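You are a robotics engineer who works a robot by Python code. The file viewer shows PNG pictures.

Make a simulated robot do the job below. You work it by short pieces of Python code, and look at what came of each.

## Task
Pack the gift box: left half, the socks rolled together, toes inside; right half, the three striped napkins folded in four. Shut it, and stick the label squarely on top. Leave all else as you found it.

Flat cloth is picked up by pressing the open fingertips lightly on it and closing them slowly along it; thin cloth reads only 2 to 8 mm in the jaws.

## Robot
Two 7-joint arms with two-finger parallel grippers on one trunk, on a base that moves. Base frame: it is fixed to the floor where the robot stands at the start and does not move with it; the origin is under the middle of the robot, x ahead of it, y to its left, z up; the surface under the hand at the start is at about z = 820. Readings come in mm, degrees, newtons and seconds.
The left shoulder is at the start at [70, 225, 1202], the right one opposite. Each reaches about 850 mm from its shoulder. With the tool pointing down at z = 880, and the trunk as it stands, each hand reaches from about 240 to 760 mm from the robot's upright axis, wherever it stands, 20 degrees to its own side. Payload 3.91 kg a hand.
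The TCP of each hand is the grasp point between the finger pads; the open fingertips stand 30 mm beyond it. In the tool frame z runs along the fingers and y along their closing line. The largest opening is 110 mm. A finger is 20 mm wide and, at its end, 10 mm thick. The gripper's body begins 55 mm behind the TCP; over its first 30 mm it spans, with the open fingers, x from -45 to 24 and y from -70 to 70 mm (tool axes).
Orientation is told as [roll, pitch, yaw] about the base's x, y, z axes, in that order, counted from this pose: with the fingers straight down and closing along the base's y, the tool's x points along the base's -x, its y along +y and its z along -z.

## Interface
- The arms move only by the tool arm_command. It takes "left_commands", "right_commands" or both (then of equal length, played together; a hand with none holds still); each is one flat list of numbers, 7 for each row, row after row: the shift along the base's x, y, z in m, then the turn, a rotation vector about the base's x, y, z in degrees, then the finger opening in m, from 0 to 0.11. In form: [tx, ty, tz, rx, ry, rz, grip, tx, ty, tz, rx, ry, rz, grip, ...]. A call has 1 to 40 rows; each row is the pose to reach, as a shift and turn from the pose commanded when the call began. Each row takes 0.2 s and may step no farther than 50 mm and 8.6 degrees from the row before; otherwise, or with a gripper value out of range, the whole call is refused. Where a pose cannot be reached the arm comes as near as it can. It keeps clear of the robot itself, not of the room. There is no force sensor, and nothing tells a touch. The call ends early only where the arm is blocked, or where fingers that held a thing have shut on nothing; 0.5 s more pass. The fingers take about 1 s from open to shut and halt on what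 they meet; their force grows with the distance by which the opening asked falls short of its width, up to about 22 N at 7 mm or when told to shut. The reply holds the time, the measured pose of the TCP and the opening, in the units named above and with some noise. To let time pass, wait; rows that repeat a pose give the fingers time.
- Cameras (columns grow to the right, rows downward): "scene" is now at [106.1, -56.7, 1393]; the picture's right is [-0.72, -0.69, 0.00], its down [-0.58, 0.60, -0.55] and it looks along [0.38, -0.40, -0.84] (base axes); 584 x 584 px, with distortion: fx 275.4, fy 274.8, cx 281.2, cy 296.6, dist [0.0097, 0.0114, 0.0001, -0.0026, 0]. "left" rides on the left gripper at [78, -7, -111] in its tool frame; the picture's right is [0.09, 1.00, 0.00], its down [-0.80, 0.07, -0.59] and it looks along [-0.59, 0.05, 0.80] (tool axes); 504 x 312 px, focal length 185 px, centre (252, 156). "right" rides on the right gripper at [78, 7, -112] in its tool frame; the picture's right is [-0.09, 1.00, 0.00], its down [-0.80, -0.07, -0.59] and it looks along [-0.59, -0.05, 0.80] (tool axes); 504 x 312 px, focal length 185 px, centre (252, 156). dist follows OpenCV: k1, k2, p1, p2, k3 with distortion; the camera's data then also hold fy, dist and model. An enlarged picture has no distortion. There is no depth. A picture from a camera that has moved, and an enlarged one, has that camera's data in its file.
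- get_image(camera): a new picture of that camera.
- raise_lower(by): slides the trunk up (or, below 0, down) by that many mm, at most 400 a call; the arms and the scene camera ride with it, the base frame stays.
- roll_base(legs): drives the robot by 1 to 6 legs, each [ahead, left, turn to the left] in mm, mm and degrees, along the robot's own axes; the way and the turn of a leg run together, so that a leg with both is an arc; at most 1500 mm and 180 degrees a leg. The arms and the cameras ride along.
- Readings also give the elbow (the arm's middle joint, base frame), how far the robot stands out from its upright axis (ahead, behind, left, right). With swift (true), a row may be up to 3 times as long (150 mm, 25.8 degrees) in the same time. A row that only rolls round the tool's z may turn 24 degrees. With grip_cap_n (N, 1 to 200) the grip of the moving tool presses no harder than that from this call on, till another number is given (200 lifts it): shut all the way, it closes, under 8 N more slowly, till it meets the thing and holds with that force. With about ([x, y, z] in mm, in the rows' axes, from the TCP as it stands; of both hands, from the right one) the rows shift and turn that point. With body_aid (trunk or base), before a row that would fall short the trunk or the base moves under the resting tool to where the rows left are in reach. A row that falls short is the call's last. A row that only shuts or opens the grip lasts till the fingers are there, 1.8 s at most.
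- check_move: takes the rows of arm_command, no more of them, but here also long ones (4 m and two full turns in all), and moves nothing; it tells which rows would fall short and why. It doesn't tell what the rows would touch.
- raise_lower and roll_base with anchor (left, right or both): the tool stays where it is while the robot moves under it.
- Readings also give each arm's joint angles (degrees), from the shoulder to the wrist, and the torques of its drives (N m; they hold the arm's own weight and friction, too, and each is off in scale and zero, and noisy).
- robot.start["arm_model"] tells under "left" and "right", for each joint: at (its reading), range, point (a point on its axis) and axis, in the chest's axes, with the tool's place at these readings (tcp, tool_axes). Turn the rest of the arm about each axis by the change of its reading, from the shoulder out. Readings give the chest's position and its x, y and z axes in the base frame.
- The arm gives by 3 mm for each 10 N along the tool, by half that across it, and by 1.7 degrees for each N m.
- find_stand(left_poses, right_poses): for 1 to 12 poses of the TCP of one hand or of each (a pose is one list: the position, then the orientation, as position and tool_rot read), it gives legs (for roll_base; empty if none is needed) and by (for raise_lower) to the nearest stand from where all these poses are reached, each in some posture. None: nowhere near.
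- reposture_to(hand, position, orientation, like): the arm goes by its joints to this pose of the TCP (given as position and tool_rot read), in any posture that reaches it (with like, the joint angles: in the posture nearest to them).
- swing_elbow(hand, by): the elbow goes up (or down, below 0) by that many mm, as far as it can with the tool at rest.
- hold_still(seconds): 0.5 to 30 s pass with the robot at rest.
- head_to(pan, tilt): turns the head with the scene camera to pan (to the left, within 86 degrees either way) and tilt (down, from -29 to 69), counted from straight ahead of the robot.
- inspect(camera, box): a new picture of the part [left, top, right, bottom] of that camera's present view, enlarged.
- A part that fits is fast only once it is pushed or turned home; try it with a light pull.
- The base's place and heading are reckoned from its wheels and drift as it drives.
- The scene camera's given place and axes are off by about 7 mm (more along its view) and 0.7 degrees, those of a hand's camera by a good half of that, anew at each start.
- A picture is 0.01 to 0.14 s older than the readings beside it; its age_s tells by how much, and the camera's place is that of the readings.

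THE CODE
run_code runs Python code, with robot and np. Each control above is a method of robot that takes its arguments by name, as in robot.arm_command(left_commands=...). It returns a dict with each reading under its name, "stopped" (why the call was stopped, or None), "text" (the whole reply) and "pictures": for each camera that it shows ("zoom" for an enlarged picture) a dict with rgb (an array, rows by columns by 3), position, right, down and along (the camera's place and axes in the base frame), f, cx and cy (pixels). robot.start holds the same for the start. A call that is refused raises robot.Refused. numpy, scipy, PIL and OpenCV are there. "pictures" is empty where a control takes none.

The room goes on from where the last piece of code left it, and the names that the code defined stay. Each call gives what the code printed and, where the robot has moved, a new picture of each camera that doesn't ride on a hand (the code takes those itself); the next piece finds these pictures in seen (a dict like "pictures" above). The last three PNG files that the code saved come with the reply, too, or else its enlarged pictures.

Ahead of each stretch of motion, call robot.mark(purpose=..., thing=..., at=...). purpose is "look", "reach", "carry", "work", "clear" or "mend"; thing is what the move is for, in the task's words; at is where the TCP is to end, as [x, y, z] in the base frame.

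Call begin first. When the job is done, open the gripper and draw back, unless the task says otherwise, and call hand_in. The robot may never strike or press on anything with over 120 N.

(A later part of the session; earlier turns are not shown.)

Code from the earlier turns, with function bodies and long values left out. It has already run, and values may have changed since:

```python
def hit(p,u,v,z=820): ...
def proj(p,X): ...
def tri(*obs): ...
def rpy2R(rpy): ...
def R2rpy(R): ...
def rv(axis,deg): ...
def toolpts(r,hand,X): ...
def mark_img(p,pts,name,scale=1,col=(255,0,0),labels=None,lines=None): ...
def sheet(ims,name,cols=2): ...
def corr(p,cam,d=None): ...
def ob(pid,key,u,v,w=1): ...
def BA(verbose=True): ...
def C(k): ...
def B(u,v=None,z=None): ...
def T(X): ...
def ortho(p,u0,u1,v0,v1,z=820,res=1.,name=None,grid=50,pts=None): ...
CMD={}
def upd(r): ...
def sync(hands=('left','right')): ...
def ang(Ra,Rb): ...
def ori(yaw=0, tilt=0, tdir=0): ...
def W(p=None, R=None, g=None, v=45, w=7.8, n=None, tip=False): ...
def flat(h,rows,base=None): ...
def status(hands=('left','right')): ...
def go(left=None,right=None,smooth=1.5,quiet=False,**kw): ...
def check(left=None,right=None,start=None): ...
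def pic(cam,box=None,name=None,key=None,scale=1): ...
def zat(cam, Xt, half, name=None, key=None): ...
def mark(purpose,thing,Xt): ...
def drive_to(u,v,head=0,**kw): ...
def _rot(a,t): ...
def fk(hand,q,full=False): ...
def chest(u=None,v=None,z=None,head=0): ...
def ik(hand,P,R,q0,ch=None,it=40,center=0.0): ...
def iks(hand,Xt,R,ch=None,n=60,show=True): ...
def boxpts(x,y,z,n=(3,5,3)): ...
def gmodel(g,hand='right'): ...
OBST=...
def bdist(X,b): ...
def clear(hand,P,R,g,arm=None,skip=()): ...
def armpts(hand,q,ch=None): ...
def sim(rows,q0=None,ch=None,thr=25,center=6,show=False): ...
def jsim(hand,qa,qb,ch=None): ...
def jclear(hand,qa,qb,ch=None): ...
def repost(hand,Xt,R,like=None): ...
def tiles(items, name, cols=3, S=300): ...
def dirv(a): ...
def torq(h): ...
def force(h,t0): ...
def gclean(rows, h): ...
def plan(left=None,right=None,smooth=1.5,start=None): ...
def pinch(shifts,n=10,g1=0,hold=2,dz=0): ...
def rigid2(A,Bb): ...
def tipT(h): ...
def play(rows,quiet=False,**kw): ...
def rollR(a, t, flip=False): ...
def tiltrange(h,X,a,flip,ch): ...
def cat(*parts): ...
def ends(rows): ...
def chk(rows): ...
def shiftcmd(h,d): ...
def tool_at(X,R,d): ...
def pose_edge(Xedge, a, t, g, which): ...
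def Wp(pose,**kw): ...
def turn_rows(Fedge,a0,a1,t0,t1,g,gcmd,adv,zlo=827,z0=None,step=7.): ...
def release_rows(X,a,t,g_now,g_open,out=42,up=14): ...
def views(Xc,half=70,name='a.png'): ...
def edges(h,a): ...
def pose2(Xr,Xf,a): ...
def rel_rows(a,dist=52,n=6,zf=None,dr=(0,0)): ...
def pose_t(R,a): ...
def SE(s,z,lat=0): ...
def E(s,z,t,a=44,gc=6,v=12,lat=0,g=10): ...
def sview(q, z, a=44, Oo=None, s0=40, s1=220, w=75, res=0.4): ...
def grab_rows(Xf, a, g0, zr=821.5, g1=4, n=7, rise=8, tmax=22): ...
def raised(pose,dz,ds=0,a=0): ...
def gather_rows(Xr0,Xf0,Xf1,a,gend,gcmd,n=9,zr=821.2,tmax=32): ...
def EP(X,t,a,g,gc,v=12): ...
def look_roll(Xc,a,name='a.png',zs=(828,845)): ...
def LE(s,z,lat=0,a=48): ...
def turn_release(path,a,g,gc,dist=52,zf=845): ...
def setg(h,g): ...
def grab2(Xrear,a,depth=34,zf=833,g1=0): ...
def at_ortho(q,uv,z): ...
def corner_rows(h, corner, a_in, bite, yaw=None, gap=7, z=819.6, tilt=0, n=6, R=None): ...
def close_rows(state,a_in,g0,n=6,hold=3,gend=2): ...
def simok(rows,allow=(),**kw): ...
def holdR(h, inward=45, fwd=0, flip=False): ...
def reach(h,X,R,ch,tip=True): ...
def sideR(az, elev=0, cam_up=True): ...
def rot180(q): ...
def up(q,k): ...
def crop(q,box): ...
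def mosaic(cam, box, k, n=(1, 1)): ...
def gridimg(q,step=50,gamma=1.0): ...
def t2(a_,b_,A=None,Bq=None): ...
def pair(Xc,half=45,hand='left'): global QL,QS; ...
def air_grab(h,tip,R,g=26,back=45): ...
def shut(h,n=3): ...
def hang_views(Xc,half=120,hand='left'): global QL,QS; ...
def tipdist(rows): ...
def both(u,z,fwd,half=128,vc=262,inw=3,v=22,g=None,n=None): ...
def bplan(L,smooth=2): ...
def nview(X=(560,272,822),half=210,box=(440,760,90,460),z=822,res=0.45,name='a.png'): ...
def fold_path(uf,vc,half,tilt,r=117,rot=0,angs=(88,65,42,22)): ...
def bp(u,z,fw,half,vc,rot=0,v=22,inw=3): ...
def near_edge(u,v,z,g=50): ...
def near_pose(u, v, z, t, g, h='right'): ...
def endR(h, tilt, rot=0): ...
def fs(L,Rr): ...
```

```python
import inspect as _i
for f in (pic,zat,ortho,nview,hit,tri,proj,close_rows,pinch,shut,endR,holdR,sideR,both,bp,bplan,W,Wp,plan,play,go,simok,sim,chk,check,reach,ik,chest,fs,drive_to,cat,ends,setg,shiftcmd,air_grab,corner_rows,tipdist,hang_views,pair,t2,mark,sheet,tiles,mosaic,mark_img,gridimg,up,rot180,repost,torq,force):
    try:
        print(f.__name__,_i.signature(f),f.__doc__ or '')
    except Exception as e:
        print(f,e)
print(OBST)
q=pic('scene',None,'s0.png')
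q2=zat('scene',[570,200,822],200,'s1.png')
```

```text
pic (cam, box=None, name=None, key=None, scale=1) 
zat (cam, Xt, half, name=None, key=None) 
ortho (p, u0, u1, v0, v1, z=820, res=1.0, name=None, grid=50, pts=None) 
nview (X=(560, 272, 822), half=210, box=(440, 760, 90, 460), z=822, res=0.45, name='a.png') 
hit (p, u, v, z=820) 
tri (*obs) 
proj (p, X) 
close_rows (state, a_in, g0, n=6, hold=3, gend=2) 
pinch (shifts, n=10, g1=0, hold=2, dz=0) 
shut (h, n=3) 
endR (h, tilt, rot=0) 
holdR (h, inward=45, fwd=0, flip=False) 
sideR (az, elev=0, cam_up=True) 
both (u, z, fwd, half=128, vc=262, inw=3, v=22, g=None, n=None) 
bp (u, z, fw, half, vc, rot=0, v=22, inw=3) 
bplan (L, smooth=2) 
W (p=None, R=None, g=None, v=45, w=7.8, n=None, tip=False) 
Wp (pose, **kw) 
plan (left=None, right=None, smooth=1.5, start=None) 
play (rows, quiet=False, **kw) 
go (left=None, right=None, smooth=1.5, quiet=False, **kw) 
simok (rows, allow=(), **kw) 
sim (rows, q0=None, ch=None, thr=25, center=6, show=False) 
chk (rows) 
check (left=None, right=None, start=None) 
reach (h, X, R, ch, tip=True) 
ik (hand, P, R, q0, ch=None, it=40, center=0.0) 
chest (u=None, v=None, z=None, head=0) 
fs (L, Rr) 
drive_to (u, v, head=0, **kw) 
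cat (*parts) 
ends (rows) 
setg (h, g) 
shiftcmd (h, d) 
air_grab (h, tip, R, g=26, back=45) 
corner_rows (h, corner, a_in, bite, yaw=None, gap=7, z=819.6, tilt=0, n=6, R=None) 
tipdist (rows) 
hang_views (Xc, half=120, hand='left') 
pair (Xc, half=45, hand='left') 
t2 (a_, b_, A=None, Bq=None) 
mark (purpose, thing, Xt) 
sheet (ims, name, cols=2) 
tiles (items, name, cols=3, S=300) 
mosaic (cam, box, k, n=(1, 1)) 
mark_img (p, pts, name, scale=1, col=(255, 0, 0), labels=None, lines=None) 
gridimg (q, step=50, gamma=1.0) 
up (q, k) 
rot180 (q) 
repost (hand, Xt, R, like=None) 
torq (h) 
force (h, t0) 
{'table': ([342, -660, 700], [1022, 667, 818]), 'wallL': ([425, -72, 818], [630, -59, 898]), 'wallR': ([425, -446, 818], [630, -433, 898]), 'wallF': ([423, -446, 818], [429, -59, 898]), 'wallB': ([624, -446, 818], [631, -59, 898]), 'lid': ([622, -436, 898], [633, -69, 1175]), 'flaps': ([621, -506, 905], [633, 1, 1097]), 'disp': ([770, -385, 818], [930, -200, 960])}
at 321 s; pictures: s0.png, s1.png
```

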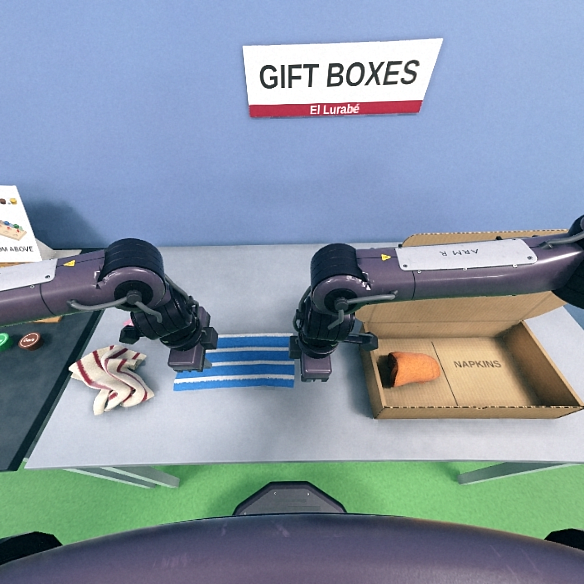

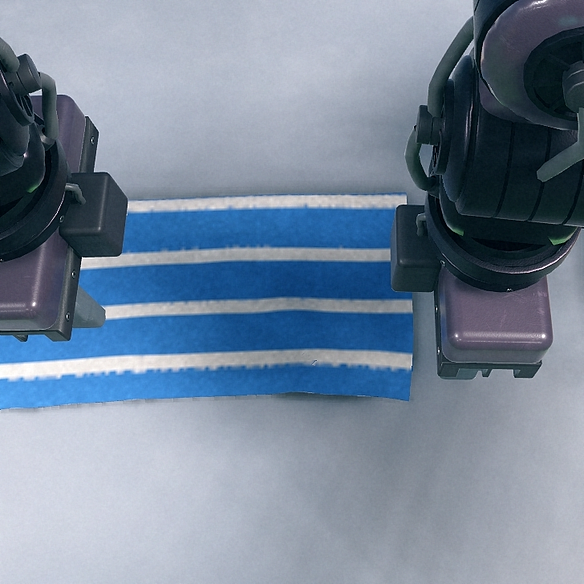

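```python
import dis
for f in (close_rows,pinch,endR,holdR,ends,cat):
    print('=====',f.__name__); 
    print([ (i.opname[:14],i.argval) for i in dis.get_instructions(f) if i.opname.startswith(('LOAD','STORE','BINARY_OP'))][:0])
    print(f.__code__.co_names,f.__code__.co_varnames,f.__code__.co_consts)
print(CMD)
dis.dis(close_rows)
```

```text
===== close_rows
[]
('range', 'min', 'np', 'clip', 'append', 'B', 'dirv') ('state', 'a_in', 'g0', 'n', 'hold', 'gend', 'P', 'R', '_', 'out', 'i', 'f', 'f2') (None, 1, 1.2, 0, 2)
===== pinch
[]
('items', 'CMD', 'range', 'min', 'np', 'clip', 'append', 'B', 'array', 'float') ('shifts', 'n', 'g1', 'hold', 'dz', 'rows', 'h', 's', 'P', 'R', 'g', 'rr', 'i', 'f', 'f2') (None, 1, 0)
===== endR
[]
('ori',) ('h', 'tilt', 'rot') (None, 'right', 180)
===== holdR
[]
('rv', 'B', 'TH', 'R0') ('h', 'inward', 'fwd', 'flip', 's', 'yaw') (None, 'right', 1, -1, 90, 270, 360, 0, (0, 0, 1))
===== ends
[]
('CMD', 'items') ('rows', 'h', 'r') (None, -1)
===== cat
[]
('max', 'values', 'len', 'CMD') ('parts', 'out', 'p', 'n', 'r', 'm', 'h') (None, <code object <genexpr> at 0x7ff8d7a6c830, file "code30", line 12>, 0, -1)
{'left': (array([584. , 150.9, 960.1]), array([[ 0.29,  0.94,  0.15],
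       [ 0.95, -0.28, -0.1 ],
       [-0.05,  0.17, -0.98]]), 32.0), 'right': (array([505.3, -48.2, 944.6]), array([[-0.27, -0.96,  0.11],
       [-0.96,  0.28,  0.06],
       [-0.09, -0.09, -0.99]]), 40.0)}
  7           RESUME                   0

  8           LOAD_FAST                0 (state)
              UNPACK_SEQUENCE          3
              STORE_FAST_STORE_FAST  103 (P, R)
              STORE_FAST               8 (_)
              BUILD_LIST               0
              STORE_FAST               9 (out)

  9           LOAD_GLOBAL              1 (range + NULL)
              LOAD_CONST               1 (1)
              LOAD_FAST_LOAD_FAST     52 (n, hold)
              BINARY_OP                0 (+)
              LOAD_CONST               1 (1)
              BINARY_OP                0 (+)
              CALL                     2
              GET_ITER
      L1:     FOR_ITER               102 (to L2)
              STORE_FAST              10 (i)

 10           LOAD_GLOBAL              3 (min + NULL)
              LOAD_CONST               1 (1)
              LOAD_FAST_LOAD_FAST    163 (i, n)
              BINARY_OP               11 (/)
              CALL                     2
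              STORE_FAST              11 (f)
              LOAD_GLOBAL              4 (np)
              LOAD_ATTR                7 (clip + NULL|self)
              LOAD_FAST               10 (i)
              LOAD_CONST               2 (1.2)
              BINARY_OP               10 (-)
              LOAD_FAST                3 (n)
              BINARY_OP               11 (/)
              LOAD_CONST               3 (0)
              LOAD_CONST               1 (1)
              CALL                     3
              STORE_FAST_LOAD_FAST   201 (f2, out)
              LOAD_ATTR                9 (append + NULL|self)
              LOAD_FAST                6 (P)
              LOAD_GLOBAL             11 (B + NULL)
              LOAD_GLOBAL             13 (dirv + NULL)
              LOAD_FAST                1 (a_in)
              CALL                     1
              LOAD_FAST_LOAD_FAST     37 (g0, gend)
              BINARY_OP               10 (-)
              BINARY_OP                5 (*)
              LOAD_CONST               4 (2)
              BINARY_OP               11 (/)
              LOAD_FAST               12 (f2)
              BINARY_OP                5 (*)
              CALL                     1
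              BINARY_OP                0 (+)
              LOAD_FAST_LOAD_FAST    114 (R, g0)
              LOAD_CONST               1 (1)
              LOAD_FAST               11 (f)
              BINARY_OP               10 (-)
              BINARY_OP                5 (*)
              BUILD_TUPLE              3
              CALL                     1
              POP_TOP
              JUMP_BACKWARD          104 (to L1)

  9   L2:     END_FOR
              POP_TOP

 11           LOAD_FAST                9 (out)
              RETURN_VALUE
at 321 s; pictures: none, as the robot has not moved
```

```python
ql=pic('left'); qr=pic('right')
a=ortho(ql,440,720,80,460,z=823,res=0.5,name='a.png',grid=20)
b=ortho(qr,440,720,80,460,z=823,res=0.5,name='b.png',grid=20)
nview(box=(440,720,80,460),z=823,res=0.5,name='c.png')
```

```text
at 321 s; pictures: a.png, b.png, c.png
```

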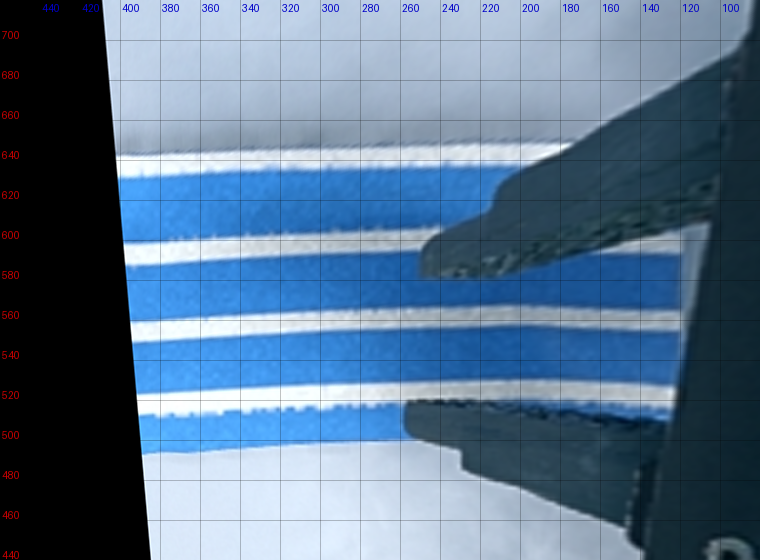

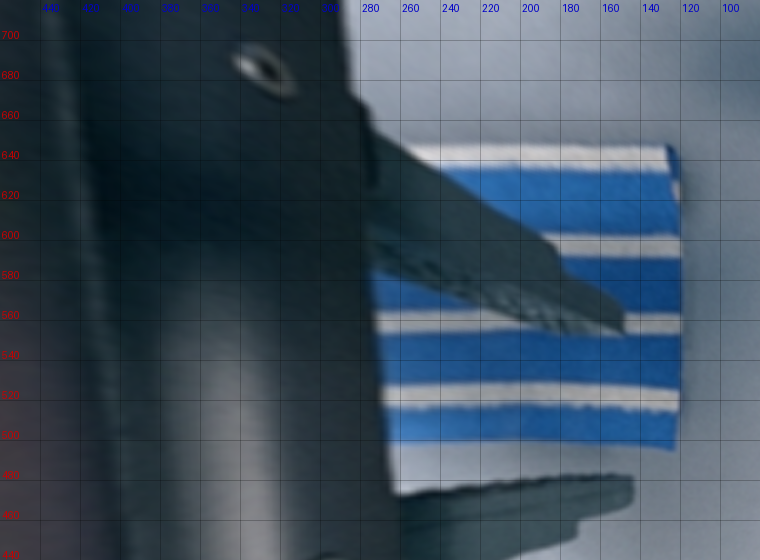

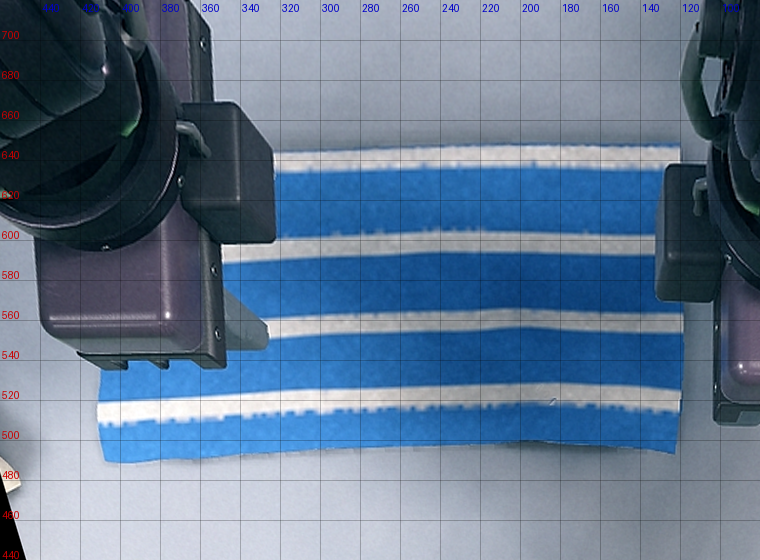

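```python
def tryplan(Lw,Rw,**kw):
    rows=plan(Lw,Rw)
    try:
        simok(rows,allow=('table',),**kw); print('ok',len(rows['left']), 'tipdist',tipdist(rows))
    except Exception as e:
        print('FAIL',str(e)[:600])
    return rows
print(np.round([T(endR('left',8)[:,2]),T(endR('right',8,4)[:,2])],2), np.round([T(endR('left',8)[:,0]),T(endR('right',8,4)[:,0])],2))
Lw=[W([595,300,900],ori(225),38,tip=True),W([628,266.5,862],endR('left',8),38,tip=True),W([628,266.5,845],tip=True)]
Rw=[W([500,190,900],ori(45),38,tip=True),W([524,264.5,862],endR('right',8,0),38,tip=True),W([524,264.5,845],tip=True)]
rows=tryplan(Lw,Rw)
print(sim(rows,show=True))
```

```text
[[-0.14  0.   -0.99]
 [ 0.14  0.01 -0.99]] [[ 0.99 -0.   -0.14]
 [-0.99 -0.07 -0.14]]
left rows 14 ikerr 0.0 qmin [  89   17 -119   68  -73  -14  -38] qmax [  96   52 -102  121  -67   16   64] 
   near {}
right rows 14 ikerr 0.0 qmin [  72  -10 -109   70  -80  -24   89] qmax [ 94  25 -96 112 -70   1 170] 
   near {}
ok 14 tipdist [205, 193, 179, 167, 157, 150, 142, 131, 121, 113, 107, 104, 104, 104]
0 [  90   52 -102  121  -73  -14   64] 0.0 [ 377.  585. 1272.]
1 [  92   50 -105  117  -72  -11   56] 0.0 [ 386.  577. 1278.]
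2 [  93   47 -107  113  -71   -8   47] 0.0 [ 396.  567. 1283.]
3 [  94   44 -109  108  -70   -5   39] 0.0 [ 406.  555. 1287.]
4 [  95   41 -111  103  -69   -2   30] 0.0 [ 416.  542. 1291.]
5 [  96   37 -112   99  -69    1   22] 0.0 [ 427.  528. 1293.]
6 [  96   34 -114   94  -69    3   13] 0.0 [ 435.  514. 1294.]
7 [  95   31 -115   91  -68    6    5] 0.0 [ 442.  503. 1293.]
8 [  95   29 -116   87  -68    8   -4] 0.0 [ 448.  491. 1291.]
9 [  94   26 -117   83  -67   10  -12] 0.0 [ 454.  479. 1288.]
10 [  93   23 -118   79  -67   13  -21] 0.0 [ 459.  465. 1284.]
11 [  93   20 -119   75  -68   15  -29] 0.0 [ 465.  450. 1280.]
12 [  91   18 -119   70  -67   16  -36] 0.0 [ 468.  436. 1271.]
13 [  89   17 -119   68  -67   16  -38] 0.0 [ 469.  433. 1263.]
left rows 14 ikerr 0.0 qmin [  89   17 -119   68  -73  -14  -38] qmax [  96   52 -102  121  -67   16   64] 
   near {}
0 [  90   25 -104  112  -71  -10   89] 0.0 [ 461. -197. 1275.]
1 [  92   21 -106  110  -71   -8   97] 0.0 [ 468. -177. 1282.]
2 [  93   16 -108  107  -70   -6  106] 0.0 [ 474. -155. 1287.]
3 [  94   12 -108  104  -70   -4  115] 0.0 [ 478. -134. 1290.]
4 [  94    8 -109  100  -70   -2  123] 0.0 [ 480. -113. 1291.]
5 [  94    5 -109   96  -70    1  131] 0.0 [ 481.  -94. 1291.]
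6 [  93    2 -109   93  -70    1  138] 0.0 [ 481.  -79. 1287.]
7 [  92    0 -109   90  -71    0  145] 0.0 [ 480.  -67. 1280.]
8 [  89   -2 -108   88  -71   -3  152] 0.0 [ 479.  -57. 1269.]
9 [  87   -4 -107   84  -73   -6  158] 0.0 [ 477.  -47. 1256.]
10 [  84   -6 -105   81  -74   -9  164] 0.0 [ 474.  -37. 1241.]
11 [  80   -8 -102   77  -76  -14  169] 0.0 [ 469.  -25. 1225.]
12 [ 74 -10 -97  71 -80 -22 170] 0.0 [ 460.  -19. 1194.]
13 [ 72 -10 -96  70 -79 -24 169] 0.0 [ 456.  -17. 1184.]
right rows 14 ikerr 0.0 qmin [  72  -10 -109   70  -80  -24   89] qmax [ 94  25 -96 112 -70   1 170] 
   near {}
{'left': array([  89.25,   17.04, -118.9 ,   68.36,  -67.38,   15.9 ,  -37.55]), 'right': array([ 71.66, -10.06, -96.05,  69.6 , -79.26, -23.85, 169.12])}
at 321 s; pictures: scene
```

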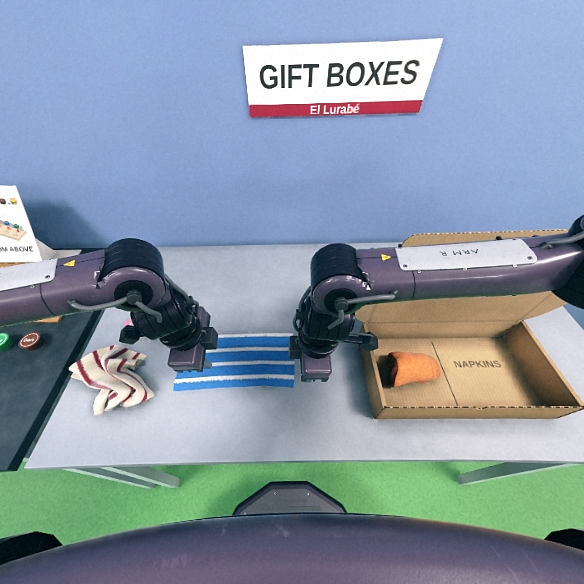

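```python
Lw=[W([595,300,900],ori(225),38,tip=True),W([628,266.5,858],endR('left',8),38,tip=True),W([628,266.5,823],tip=True,v=18)]
Rw=[W([500,190,900],ori(45),38,tip=True),W([524,264.5,858],endR('right',8,4),38,tip=True),W([524,264.5,823],tip=True,v=18)]
rows=plan(Lw,Rw); simok(rows,allow=('table',))
mark('reach','blue striped napkin',[576,265,853])
play(rows)
status()
ql=pic('left',None,'a.png',scale=2); qr=pic('right',None,'b.png',scale=2)
nview(box=(440,720,80,460),z=823,res=0.5,name='c.png')
```

```text
left rows 16 ikerr 0.0 qmin [  86   16 -119   65  -73  -14  -40] qmax [  96   52 -102  121  -67   16   64] 
   near {('finger', 'table'): (4, 15)}
right rows 16 ikerr 0.0 qmin [  68  -10 -109   68  -77  -26   89] qmax [ 94  25 -96 112 -70   1 168] 
   near {('finger', 'table'): (4, 15)}
t 324.5 rows 16
left T [632.3 267.2 852.9] tip [628.2 267.1 823.2] err [0.1 0.7 0.2] aerr 0.3 open 37.5 q [  86   17 -118   67  -66   14  -39] elb [ 466  429 1251]
right T [519.1 264.6 852.9] tip [523.2 264.8 823.2] err [-0.8  0.4  0.2] aerr 0.2 open 40.3 q [  77  -12 -108   70  -70  -15  170] elb [ 458   -9 1209]
left T [632.3 267.2 852.9] tip [628.2 267.1 823.2] err [0.1 0.7 0.2] aerr 0.3 open 37.5 q [  86   17 -118   67  -66   14  -39] elb [ 466  429 1251]
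right T [519.1 264.6 852.9] tip [523.2 264.8 823.2] err [-0.8  0.4  0.2] aerr 0.2 open 40.3 q [  77  -12 -108   70  -70  -15  170] elb [ 458   -9 1209]
at 324 s; pictures: scene, a.png, b.png, c.png
```

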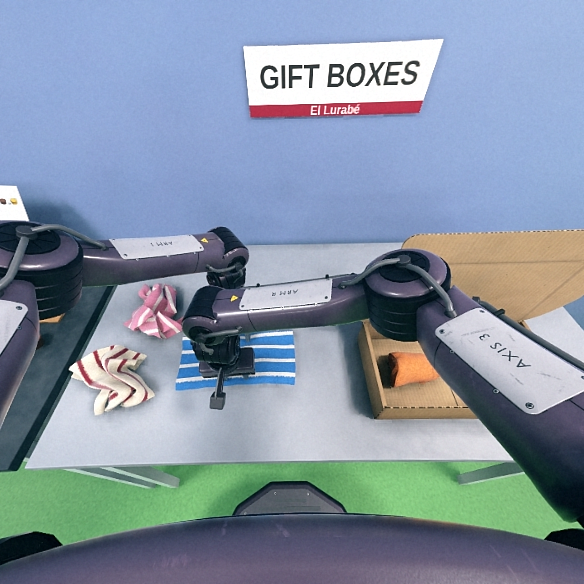

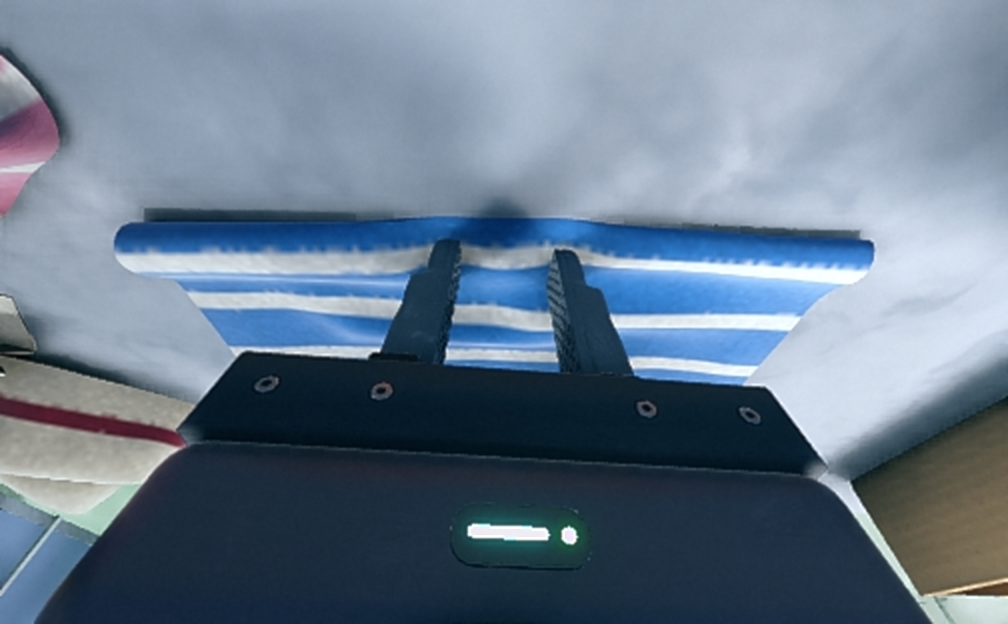

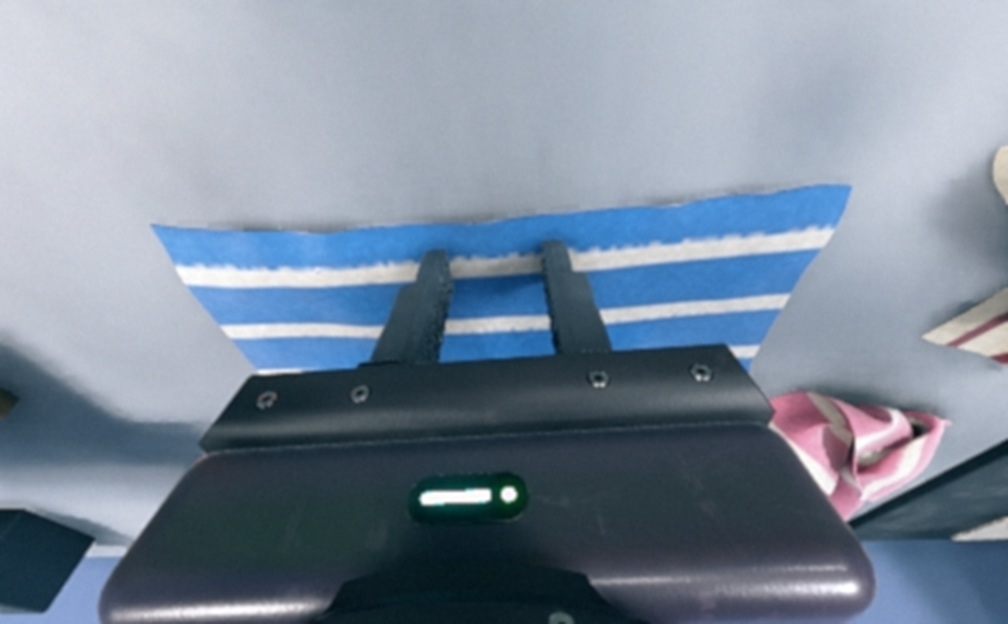

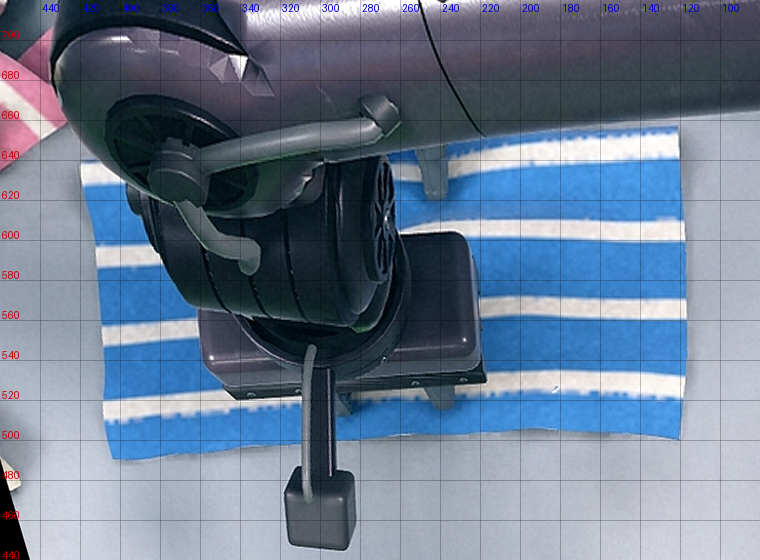

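```python
def squeeze(hs,dz=-2,n=8,hold=3,shift=None):
    rows={}
    for h in hs:
        P,R,g=CMD[h]; rr=[(P+np.array([0,0,dz]),R,g)]
        for i in range(1,n+hold+1):
            f=min(1,i/n)
            rr.append((P+np.array([0,0,dz]),R,g*(1-f)))
        rows[h]=rr
    return rows
mark('reach','blue striped napkin',[576,265,851])
play(squeeze(['left','right']),grip_cap_n=22)
ql=pic('left',None,'a.png',scale=2); qr=pic('right',None,'b.png',scale=2)
nview(box=(440,720,80,460),z=823,res=0.5,name='c.png')
```

```text
t 329.6 rows 12
left T [632.2 266.3 852.7] tip [628.1 266.1 823. ] err [ 0.1 -0.2  2. ] aerr 0.3 open 2.2 q [  86   17 -118   66  -66   14  -39] elb [ 466  429 1250]
right T [518.9 265.3 852.6] tip [523.  265.5 822.9] err [-1.   1.1  1.9] aerr 0.2 open 2.2 q [  77  -13 -108   70  -70  -15  169] elb [ 458   -8 1209]
at 330 s; pictures: scene, a.png, b.png, c.png
```

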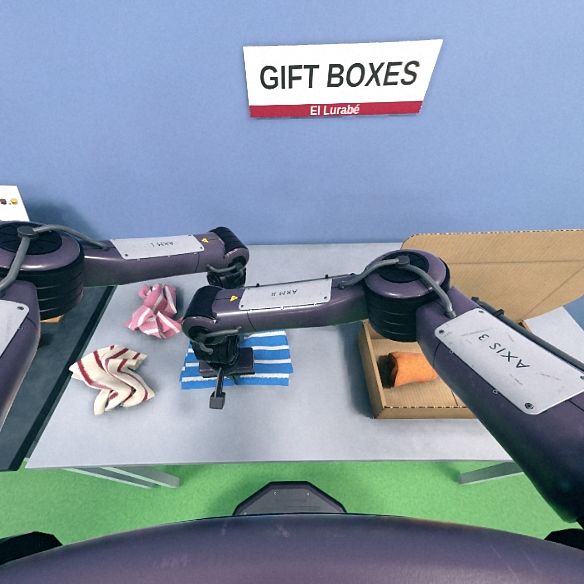

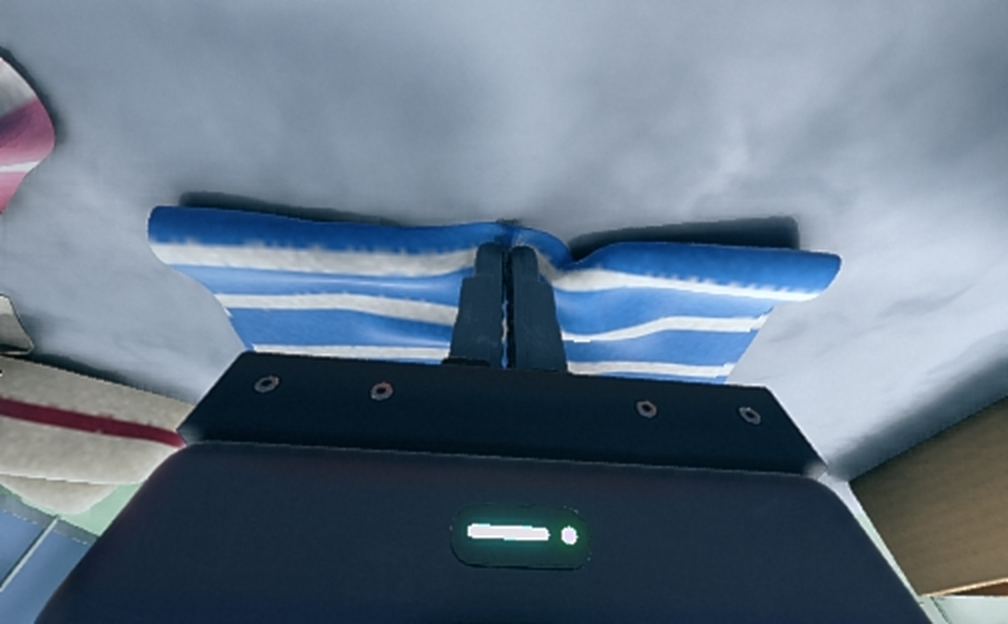

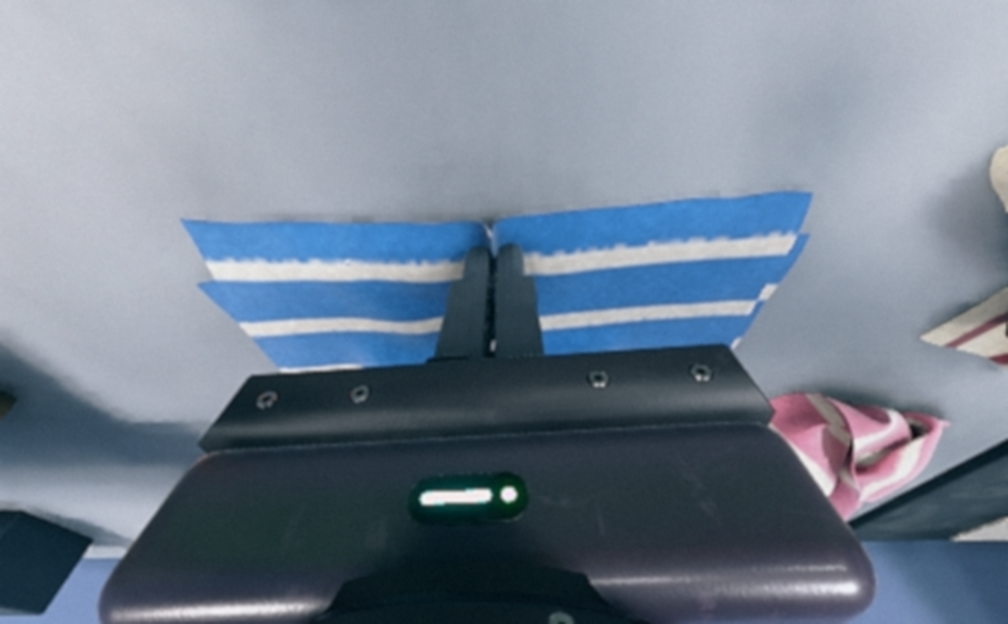

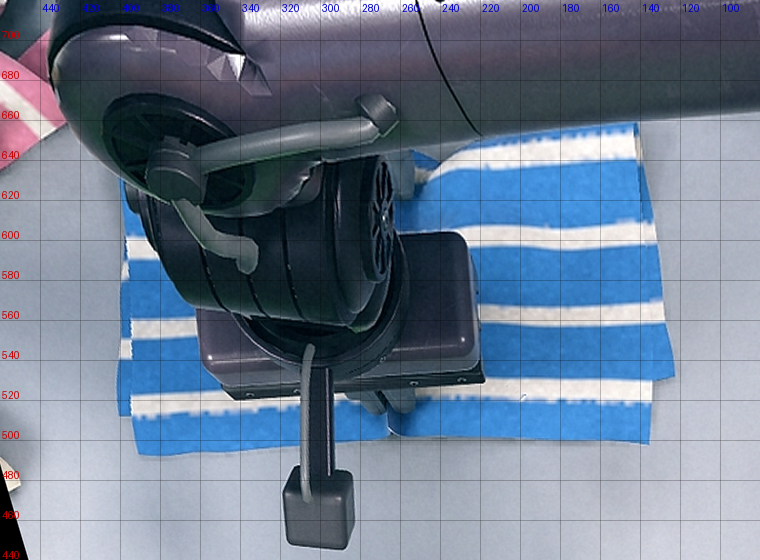

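```python
a=pic('left',[200,85,310,160],'a.png'); b=pic('right',[195,85,305,160],'b.png')
qr=pic('right'); ortho(qr,470,600,100,430,z=822,res=0.35,name='c.png',grid=20)
```

```text
at 330 s; pictures: a.png, b.png, c.png
```

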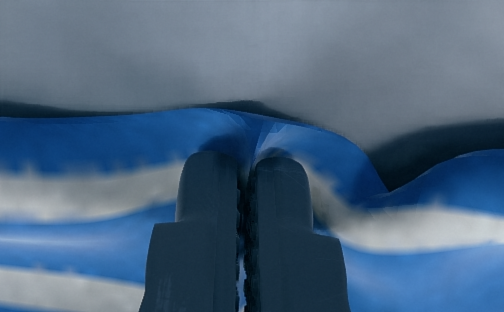

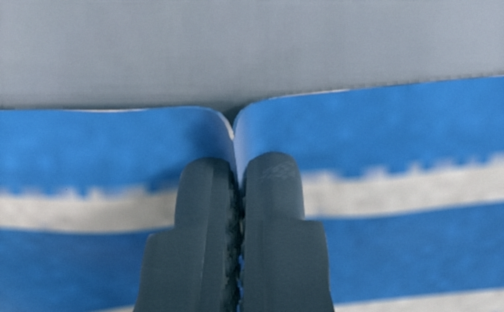

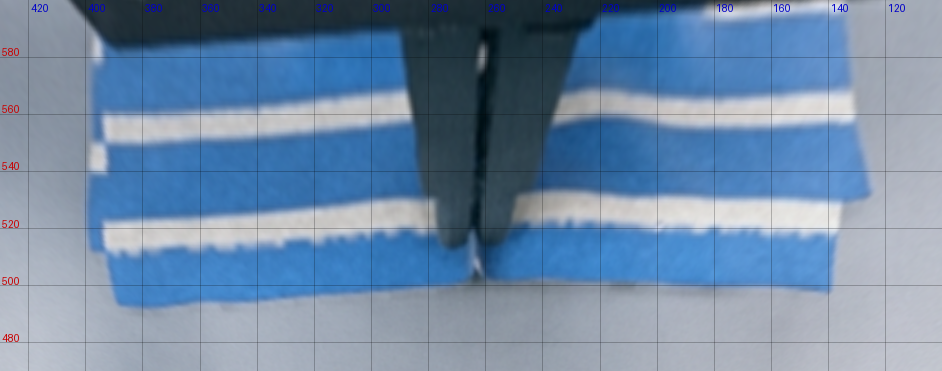

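```python
import time
def unsqueeze(hs,g=40,dz=1.2,n=6,hold=1,state=None):
    rows={}; st=state or CMD
    for h in hs:
        P,R,_=st[h]; rr=[]
        for i in range(1,n+hold+1):
            f=min(1,i/n)
            rr.append((P+np.array([0,0,dz]),R,2+(g-2)*f))
        rows[h]=rr
    return rows
r1=unsqueeze(['left','right'],40)
Lw=[W([628,266.5,860],tip=True,v=25),W([560,345,885],ori(180,0,0),36,tip=True),W([503,391,868],ori(180,8,0),34,tip=True)]
Rw=[W([524,264.5,860],tip=True,v=25),W([510,190,880],ori(4,8,0),36,tip=True),W([508,139,868],ori(4,8,0),34,tip=True)]
r2=plan(Lw,Rw,start=ends(r1))
rows=cat(r1,r2); simok(rows,allow=('table',)); print(tipdist(rows))
mark('mend','blue striped napkin',[505,265,898])
play(rows,grip_cap_n=200)
ql=pic('left'); qr=pic('right')
ortho(ql,460,680,260,460,z=822,res=0.35,name='a.png',grid=20)
ortho(qr,460,680,80,280,z=822,res=0.35,name='b.png',grid=20)
nview(box=(440,720,80,460),z=823,res=0.5,name='c.png')
```

```text
left rows 15 ikerr 0.0 qmin [  84   16 -118   64  -71  -19  -41] qmax [  94   63 -113  119  -63   14  -33] 
   near {('finger', 'table'): (3, 6)}
right rows 15 ikerr 5.3 qmin [  65  -11 -102   66  -82  -31  159] qmax [ 75  15 -91  99 -73 -20 170] 
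   near {('finger', 'table'): (3, 6)}
[104, 104, 104, 104, 104, 104, 104, 104, 103, 99, 114, 151, 196, 236, 252]
t 333.3 rows 15
left T [498.4 391.2 897.4] tip [502.6 391.1 867.7] err [-0.4  0.2 -0.3] aerr 0.2 open 34.1 q [  96   62 -123  120  -60  -17  -37] elb [ 328  616 1284]
right T [503.3 139.7 897.8] tip [507.6 139.6 868.1] err [-0.5  0.7  0.1] aerr 0.3 open 34.1 q [  79   13 -100  101  -79  -22  173] elb [ 469 -142 1217]
at 333 s; pictures: scene, a.png, b.png, c.png
```

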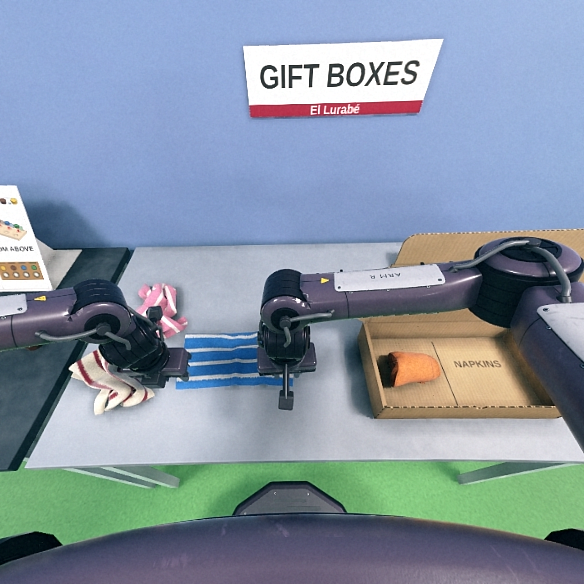

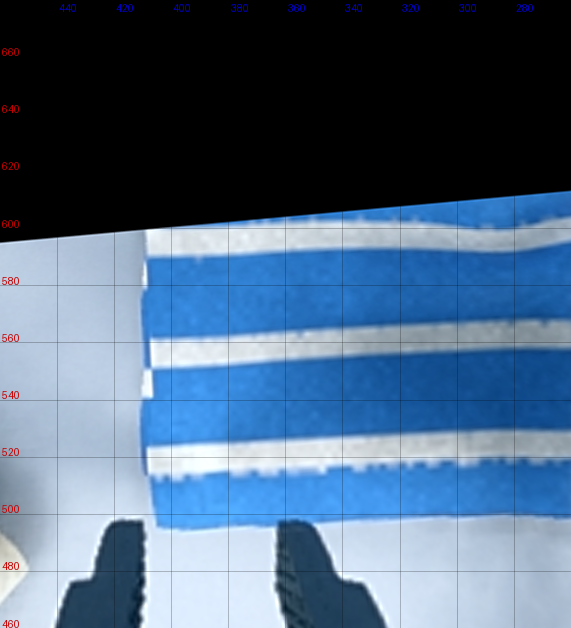

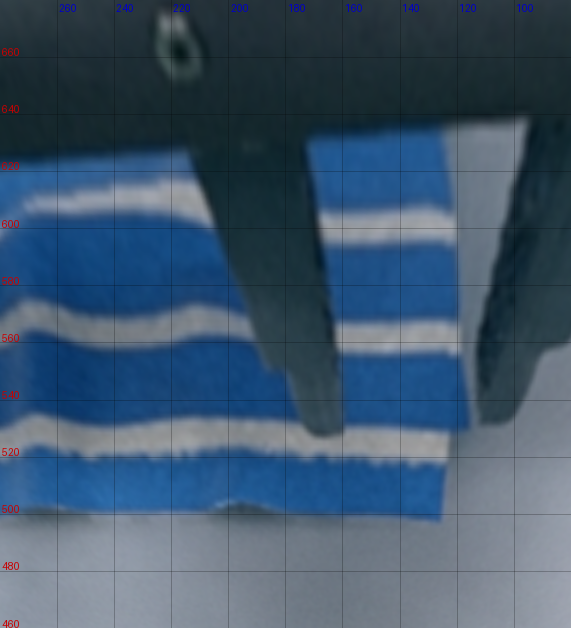

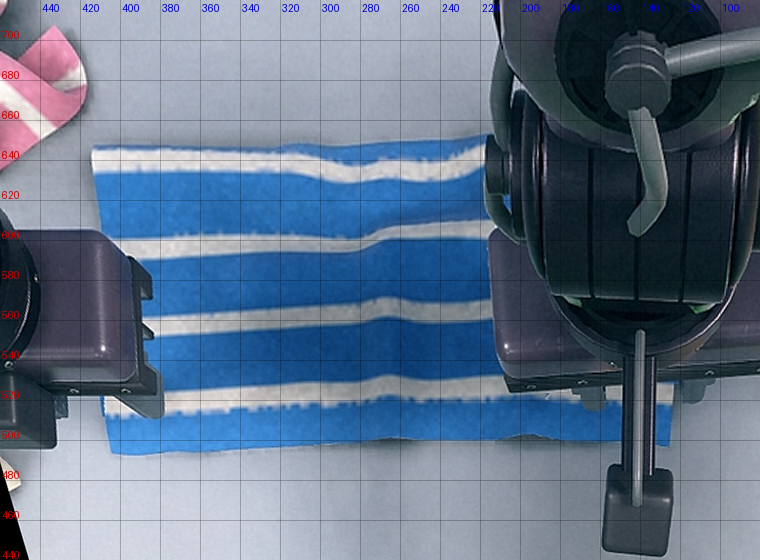

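```python
Lw=[W([505,398,845],ori(180,8,0),34,tip=True,v=25),W([505,398,820.2],tip=True,v=15)]
Rw=[W([510,132.5,845],ori(6,8,0),34,tip=True,v=25),W([510,132.5,820.2],tip=True,v=15)]
r1=plan(Lw,Rw); e=ends(r1)
r2={'left':close_rows(e['left'],270,34),'right':close_rows(e['right'],90,34)}
rows=cat(r1,r2); simok(rows,allow=('table',))
mark('mend','blue striped napkin',[507,265,850])
play(rows,grip_cap_n=22)
ql=pic('left',[130,50,380,205],'a.png'); qr=pic('right',[130,50,380,205],'b.png')
nview(box=(440,720,80,460),z=823,res=0.5,name='c.png')
```

```text
left rows 14 ikerr 0.0 qmin [  69   61 -119  113  -62  -26  -45] qmax [ 92  63 -99 119 -58 -18 -38] 
   near {('finger', 'table'): (1, 13)}
right rows 14 ikerr 0.0 qmin [  70   12 -101   92  -79  -28  163] qmax [ 76  15 -98  99 -74 -23 170] 
   near {('finger', 'table'): (0, 4)}
t 337.0 rows 14
left T [500.8 382.6 852.4] tip [505.  382.5 822.7] err [-0.1  0.6  2.5] aerr 0.4 open 0.0 q [  89   58 -124  115  -53  -21  -39] elb [ 348  603 1264]
right T [505.5 148.5 851.9] tip [509.8 148.4 822.2] err [-0.3  0.   2. ] aerr 0.4 open 0.0 q [  76   10 -105   94  -72  -24  167] elb [ 466 -126 1200]
at 337 s; pictures: scene, a.png, b.png, c.png
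```

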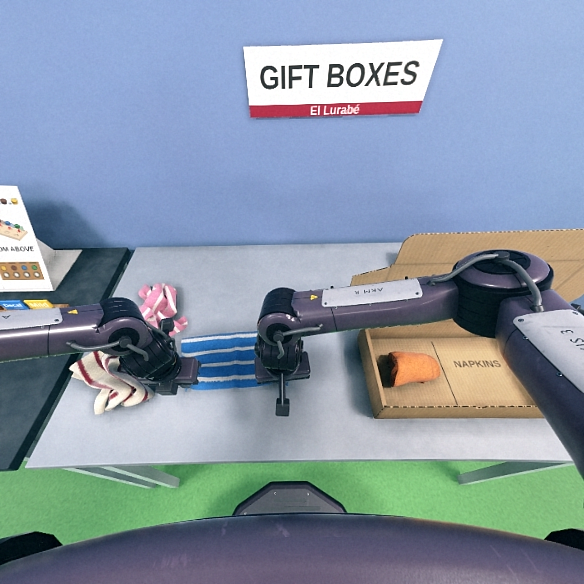

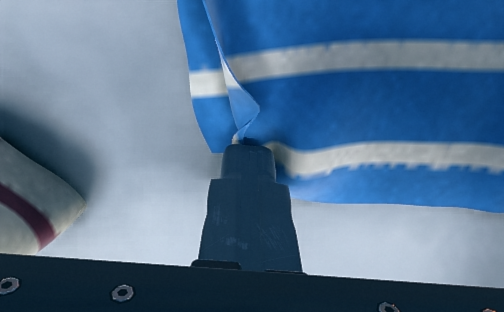

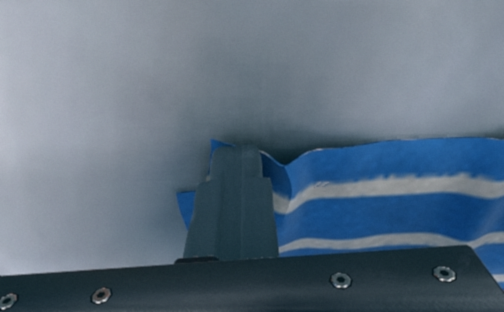

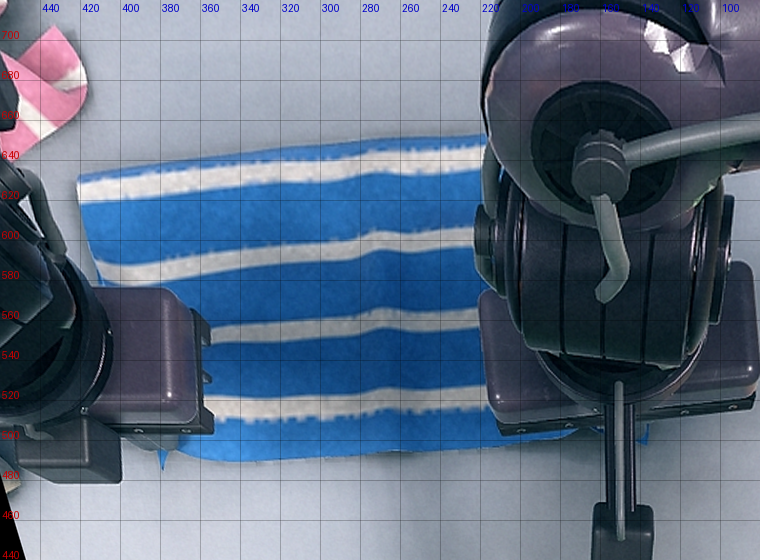

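```python
Lw=[W([518,383,842],g=0,tip=True,v=12)]
Rw=[W([524,147,842],g=0,tip=True,v=12)]
mark('mend','blue striped napkin',[521,265,872])
go(Lw,Rw)
ql=pic('left',[130,50,380,205],'a.png'); qr=pic('right',[130,50,380,205],'b.png')
nview(box=(440,720,80,460),z=823,res=0.5,name='c.png')
```

```text
t 338.6 rows 4
left T [513.5 383.3 872. ] tip [517.7 383.1 842.3] err [-0.4  0.3  0.3] aerr 0.5 open 0.0 q [  92   58 -122  115  -56  -18  -38] elb [ 347  604 1272]
right T [519.1 147.4 872. ] tip [523.4 147.3 842.3] err [-0.7  0.4  0.3] aerr 0.2 open 0.0 q [  78   11 -103   94  -74  -21  167] elb [ 469 -131 1210]
at 339 s; pictures: scene, a.png, b.png, c.png
```

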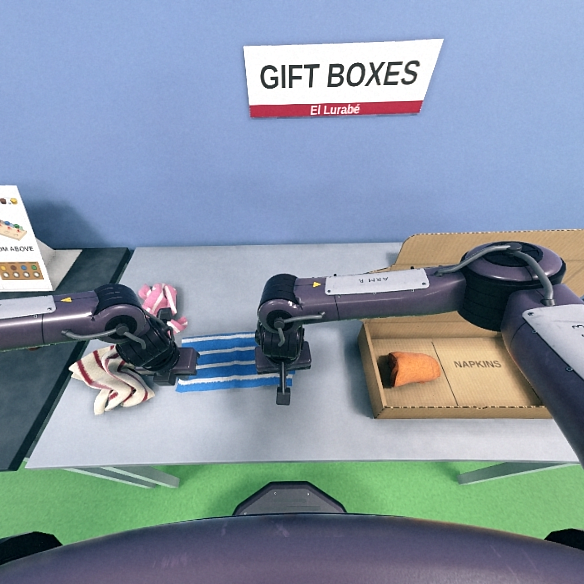

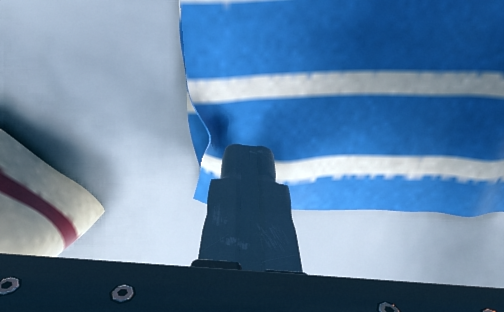

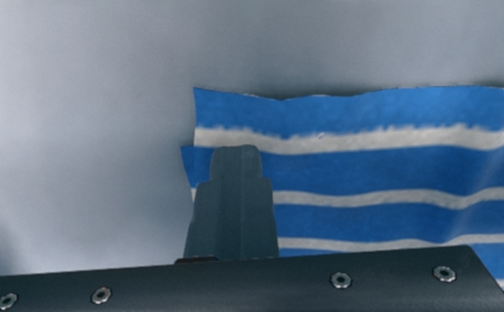

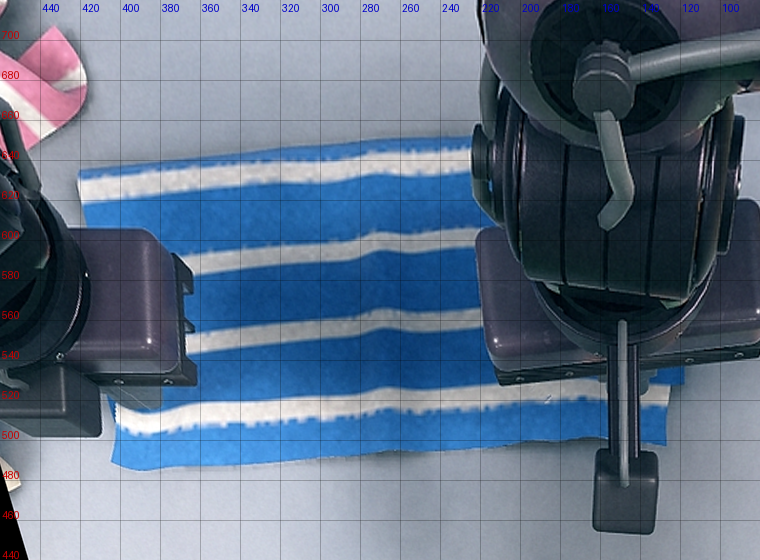

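```python
ql=pic('left'); qr=pic('right')
ortho(ql,460,640,300,440,z=822,res=0.25,name='a.png',grid=20)
ortho(qr,460,640,90,230,z=822,res=0.25,name='b.png',grid=20)
```

```text
at 339 s; pictures: a.png, b.png
```

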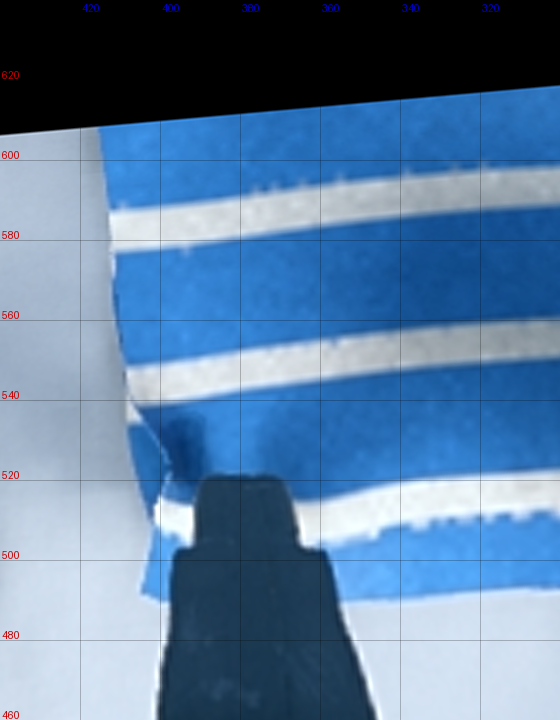

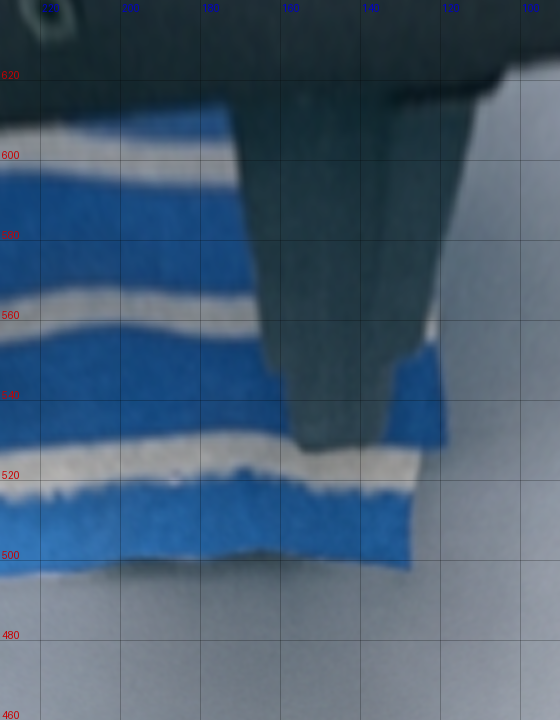

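```python
setg('left',0); setg('right',0)
Lw=[W([510,375,838],ori(180,8,0),34,tip=True,n=4),W([508,374,821],tip=True,v=9)]
Rw=[W([521,156,838],ori(6,8,0),34,tip=True,n=4),W([520,157.5,821],tip=True,v=9)]
r1=plan(Lw,Rw,smooth=0.8); e=ends(r1)
def gather(state,g0,a_in=0,shift=0,n=8,hold=3):
    P,R,_=state; out=[]
    for i in range(1,n+hold+1):
        f=min(1,i/n); f2=np.clip((i-1.2)/n,0,1)
        out.append((P+B(*(np.array(dirv(a_in))*shift*f2)) if False else P+B(dirv(a_in)*shift*f2),R,g0*(1-f)))
    return out
r2={'left':gather(e['left'],34,270,8),'right':gather(e['right'],34,90,8)}
print([round(r[2]) for r in r1['left']])
rows=cat(r1,r2); simok(rows,allow=('table',))
mark('mend','blue striped napkin',[514,265,851])
play(rows,grip_cap_n=22)
ql=pic('left',[130,50,380,205],'a.png'); qr=pic('right',[130,50,380,205],'b.png')
nview(box=(440,720,80,460),z=823,res=0.5,name='c.png')
```

```text
[5, 13, 21, 29, 34, 34, 34]
left rows 18 ikerr 0.0 qmin [  70   58 -117  112  -63  -26  -41] qmax [ 88  59 -99 115 -58 -19 -38] 
   near {('finger', 'table'): (2, 17)}
right rows 18 ikerr 0.0 qmin [  70    9 -102   88  -76  -28  162] qmax [ 77  12 -98  93 -74 -22 165] 
   near {('finger', 'table'): (1, 6)}
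t 343.7 rows 18
left T [503.9 365.9 852.5] tip [508.  365.9 822.8] err [ 0.  -0.1  1.8] aerr 0.2 open 2.2 q [  88   54 -122  114  -54  -21  -36] elb [ 362  593 1261]
right T [515.3 165.9 852.1] tip [519.5 165.9 822.4] err [-0.5  0.4  1.4] aerr 0.1 open 2.2 q [  75    7 -104   89  -72  -22  166] elb [ 467 -110 1197]
at 344 s; pictures: scene, a.png, b.png, c.png
```

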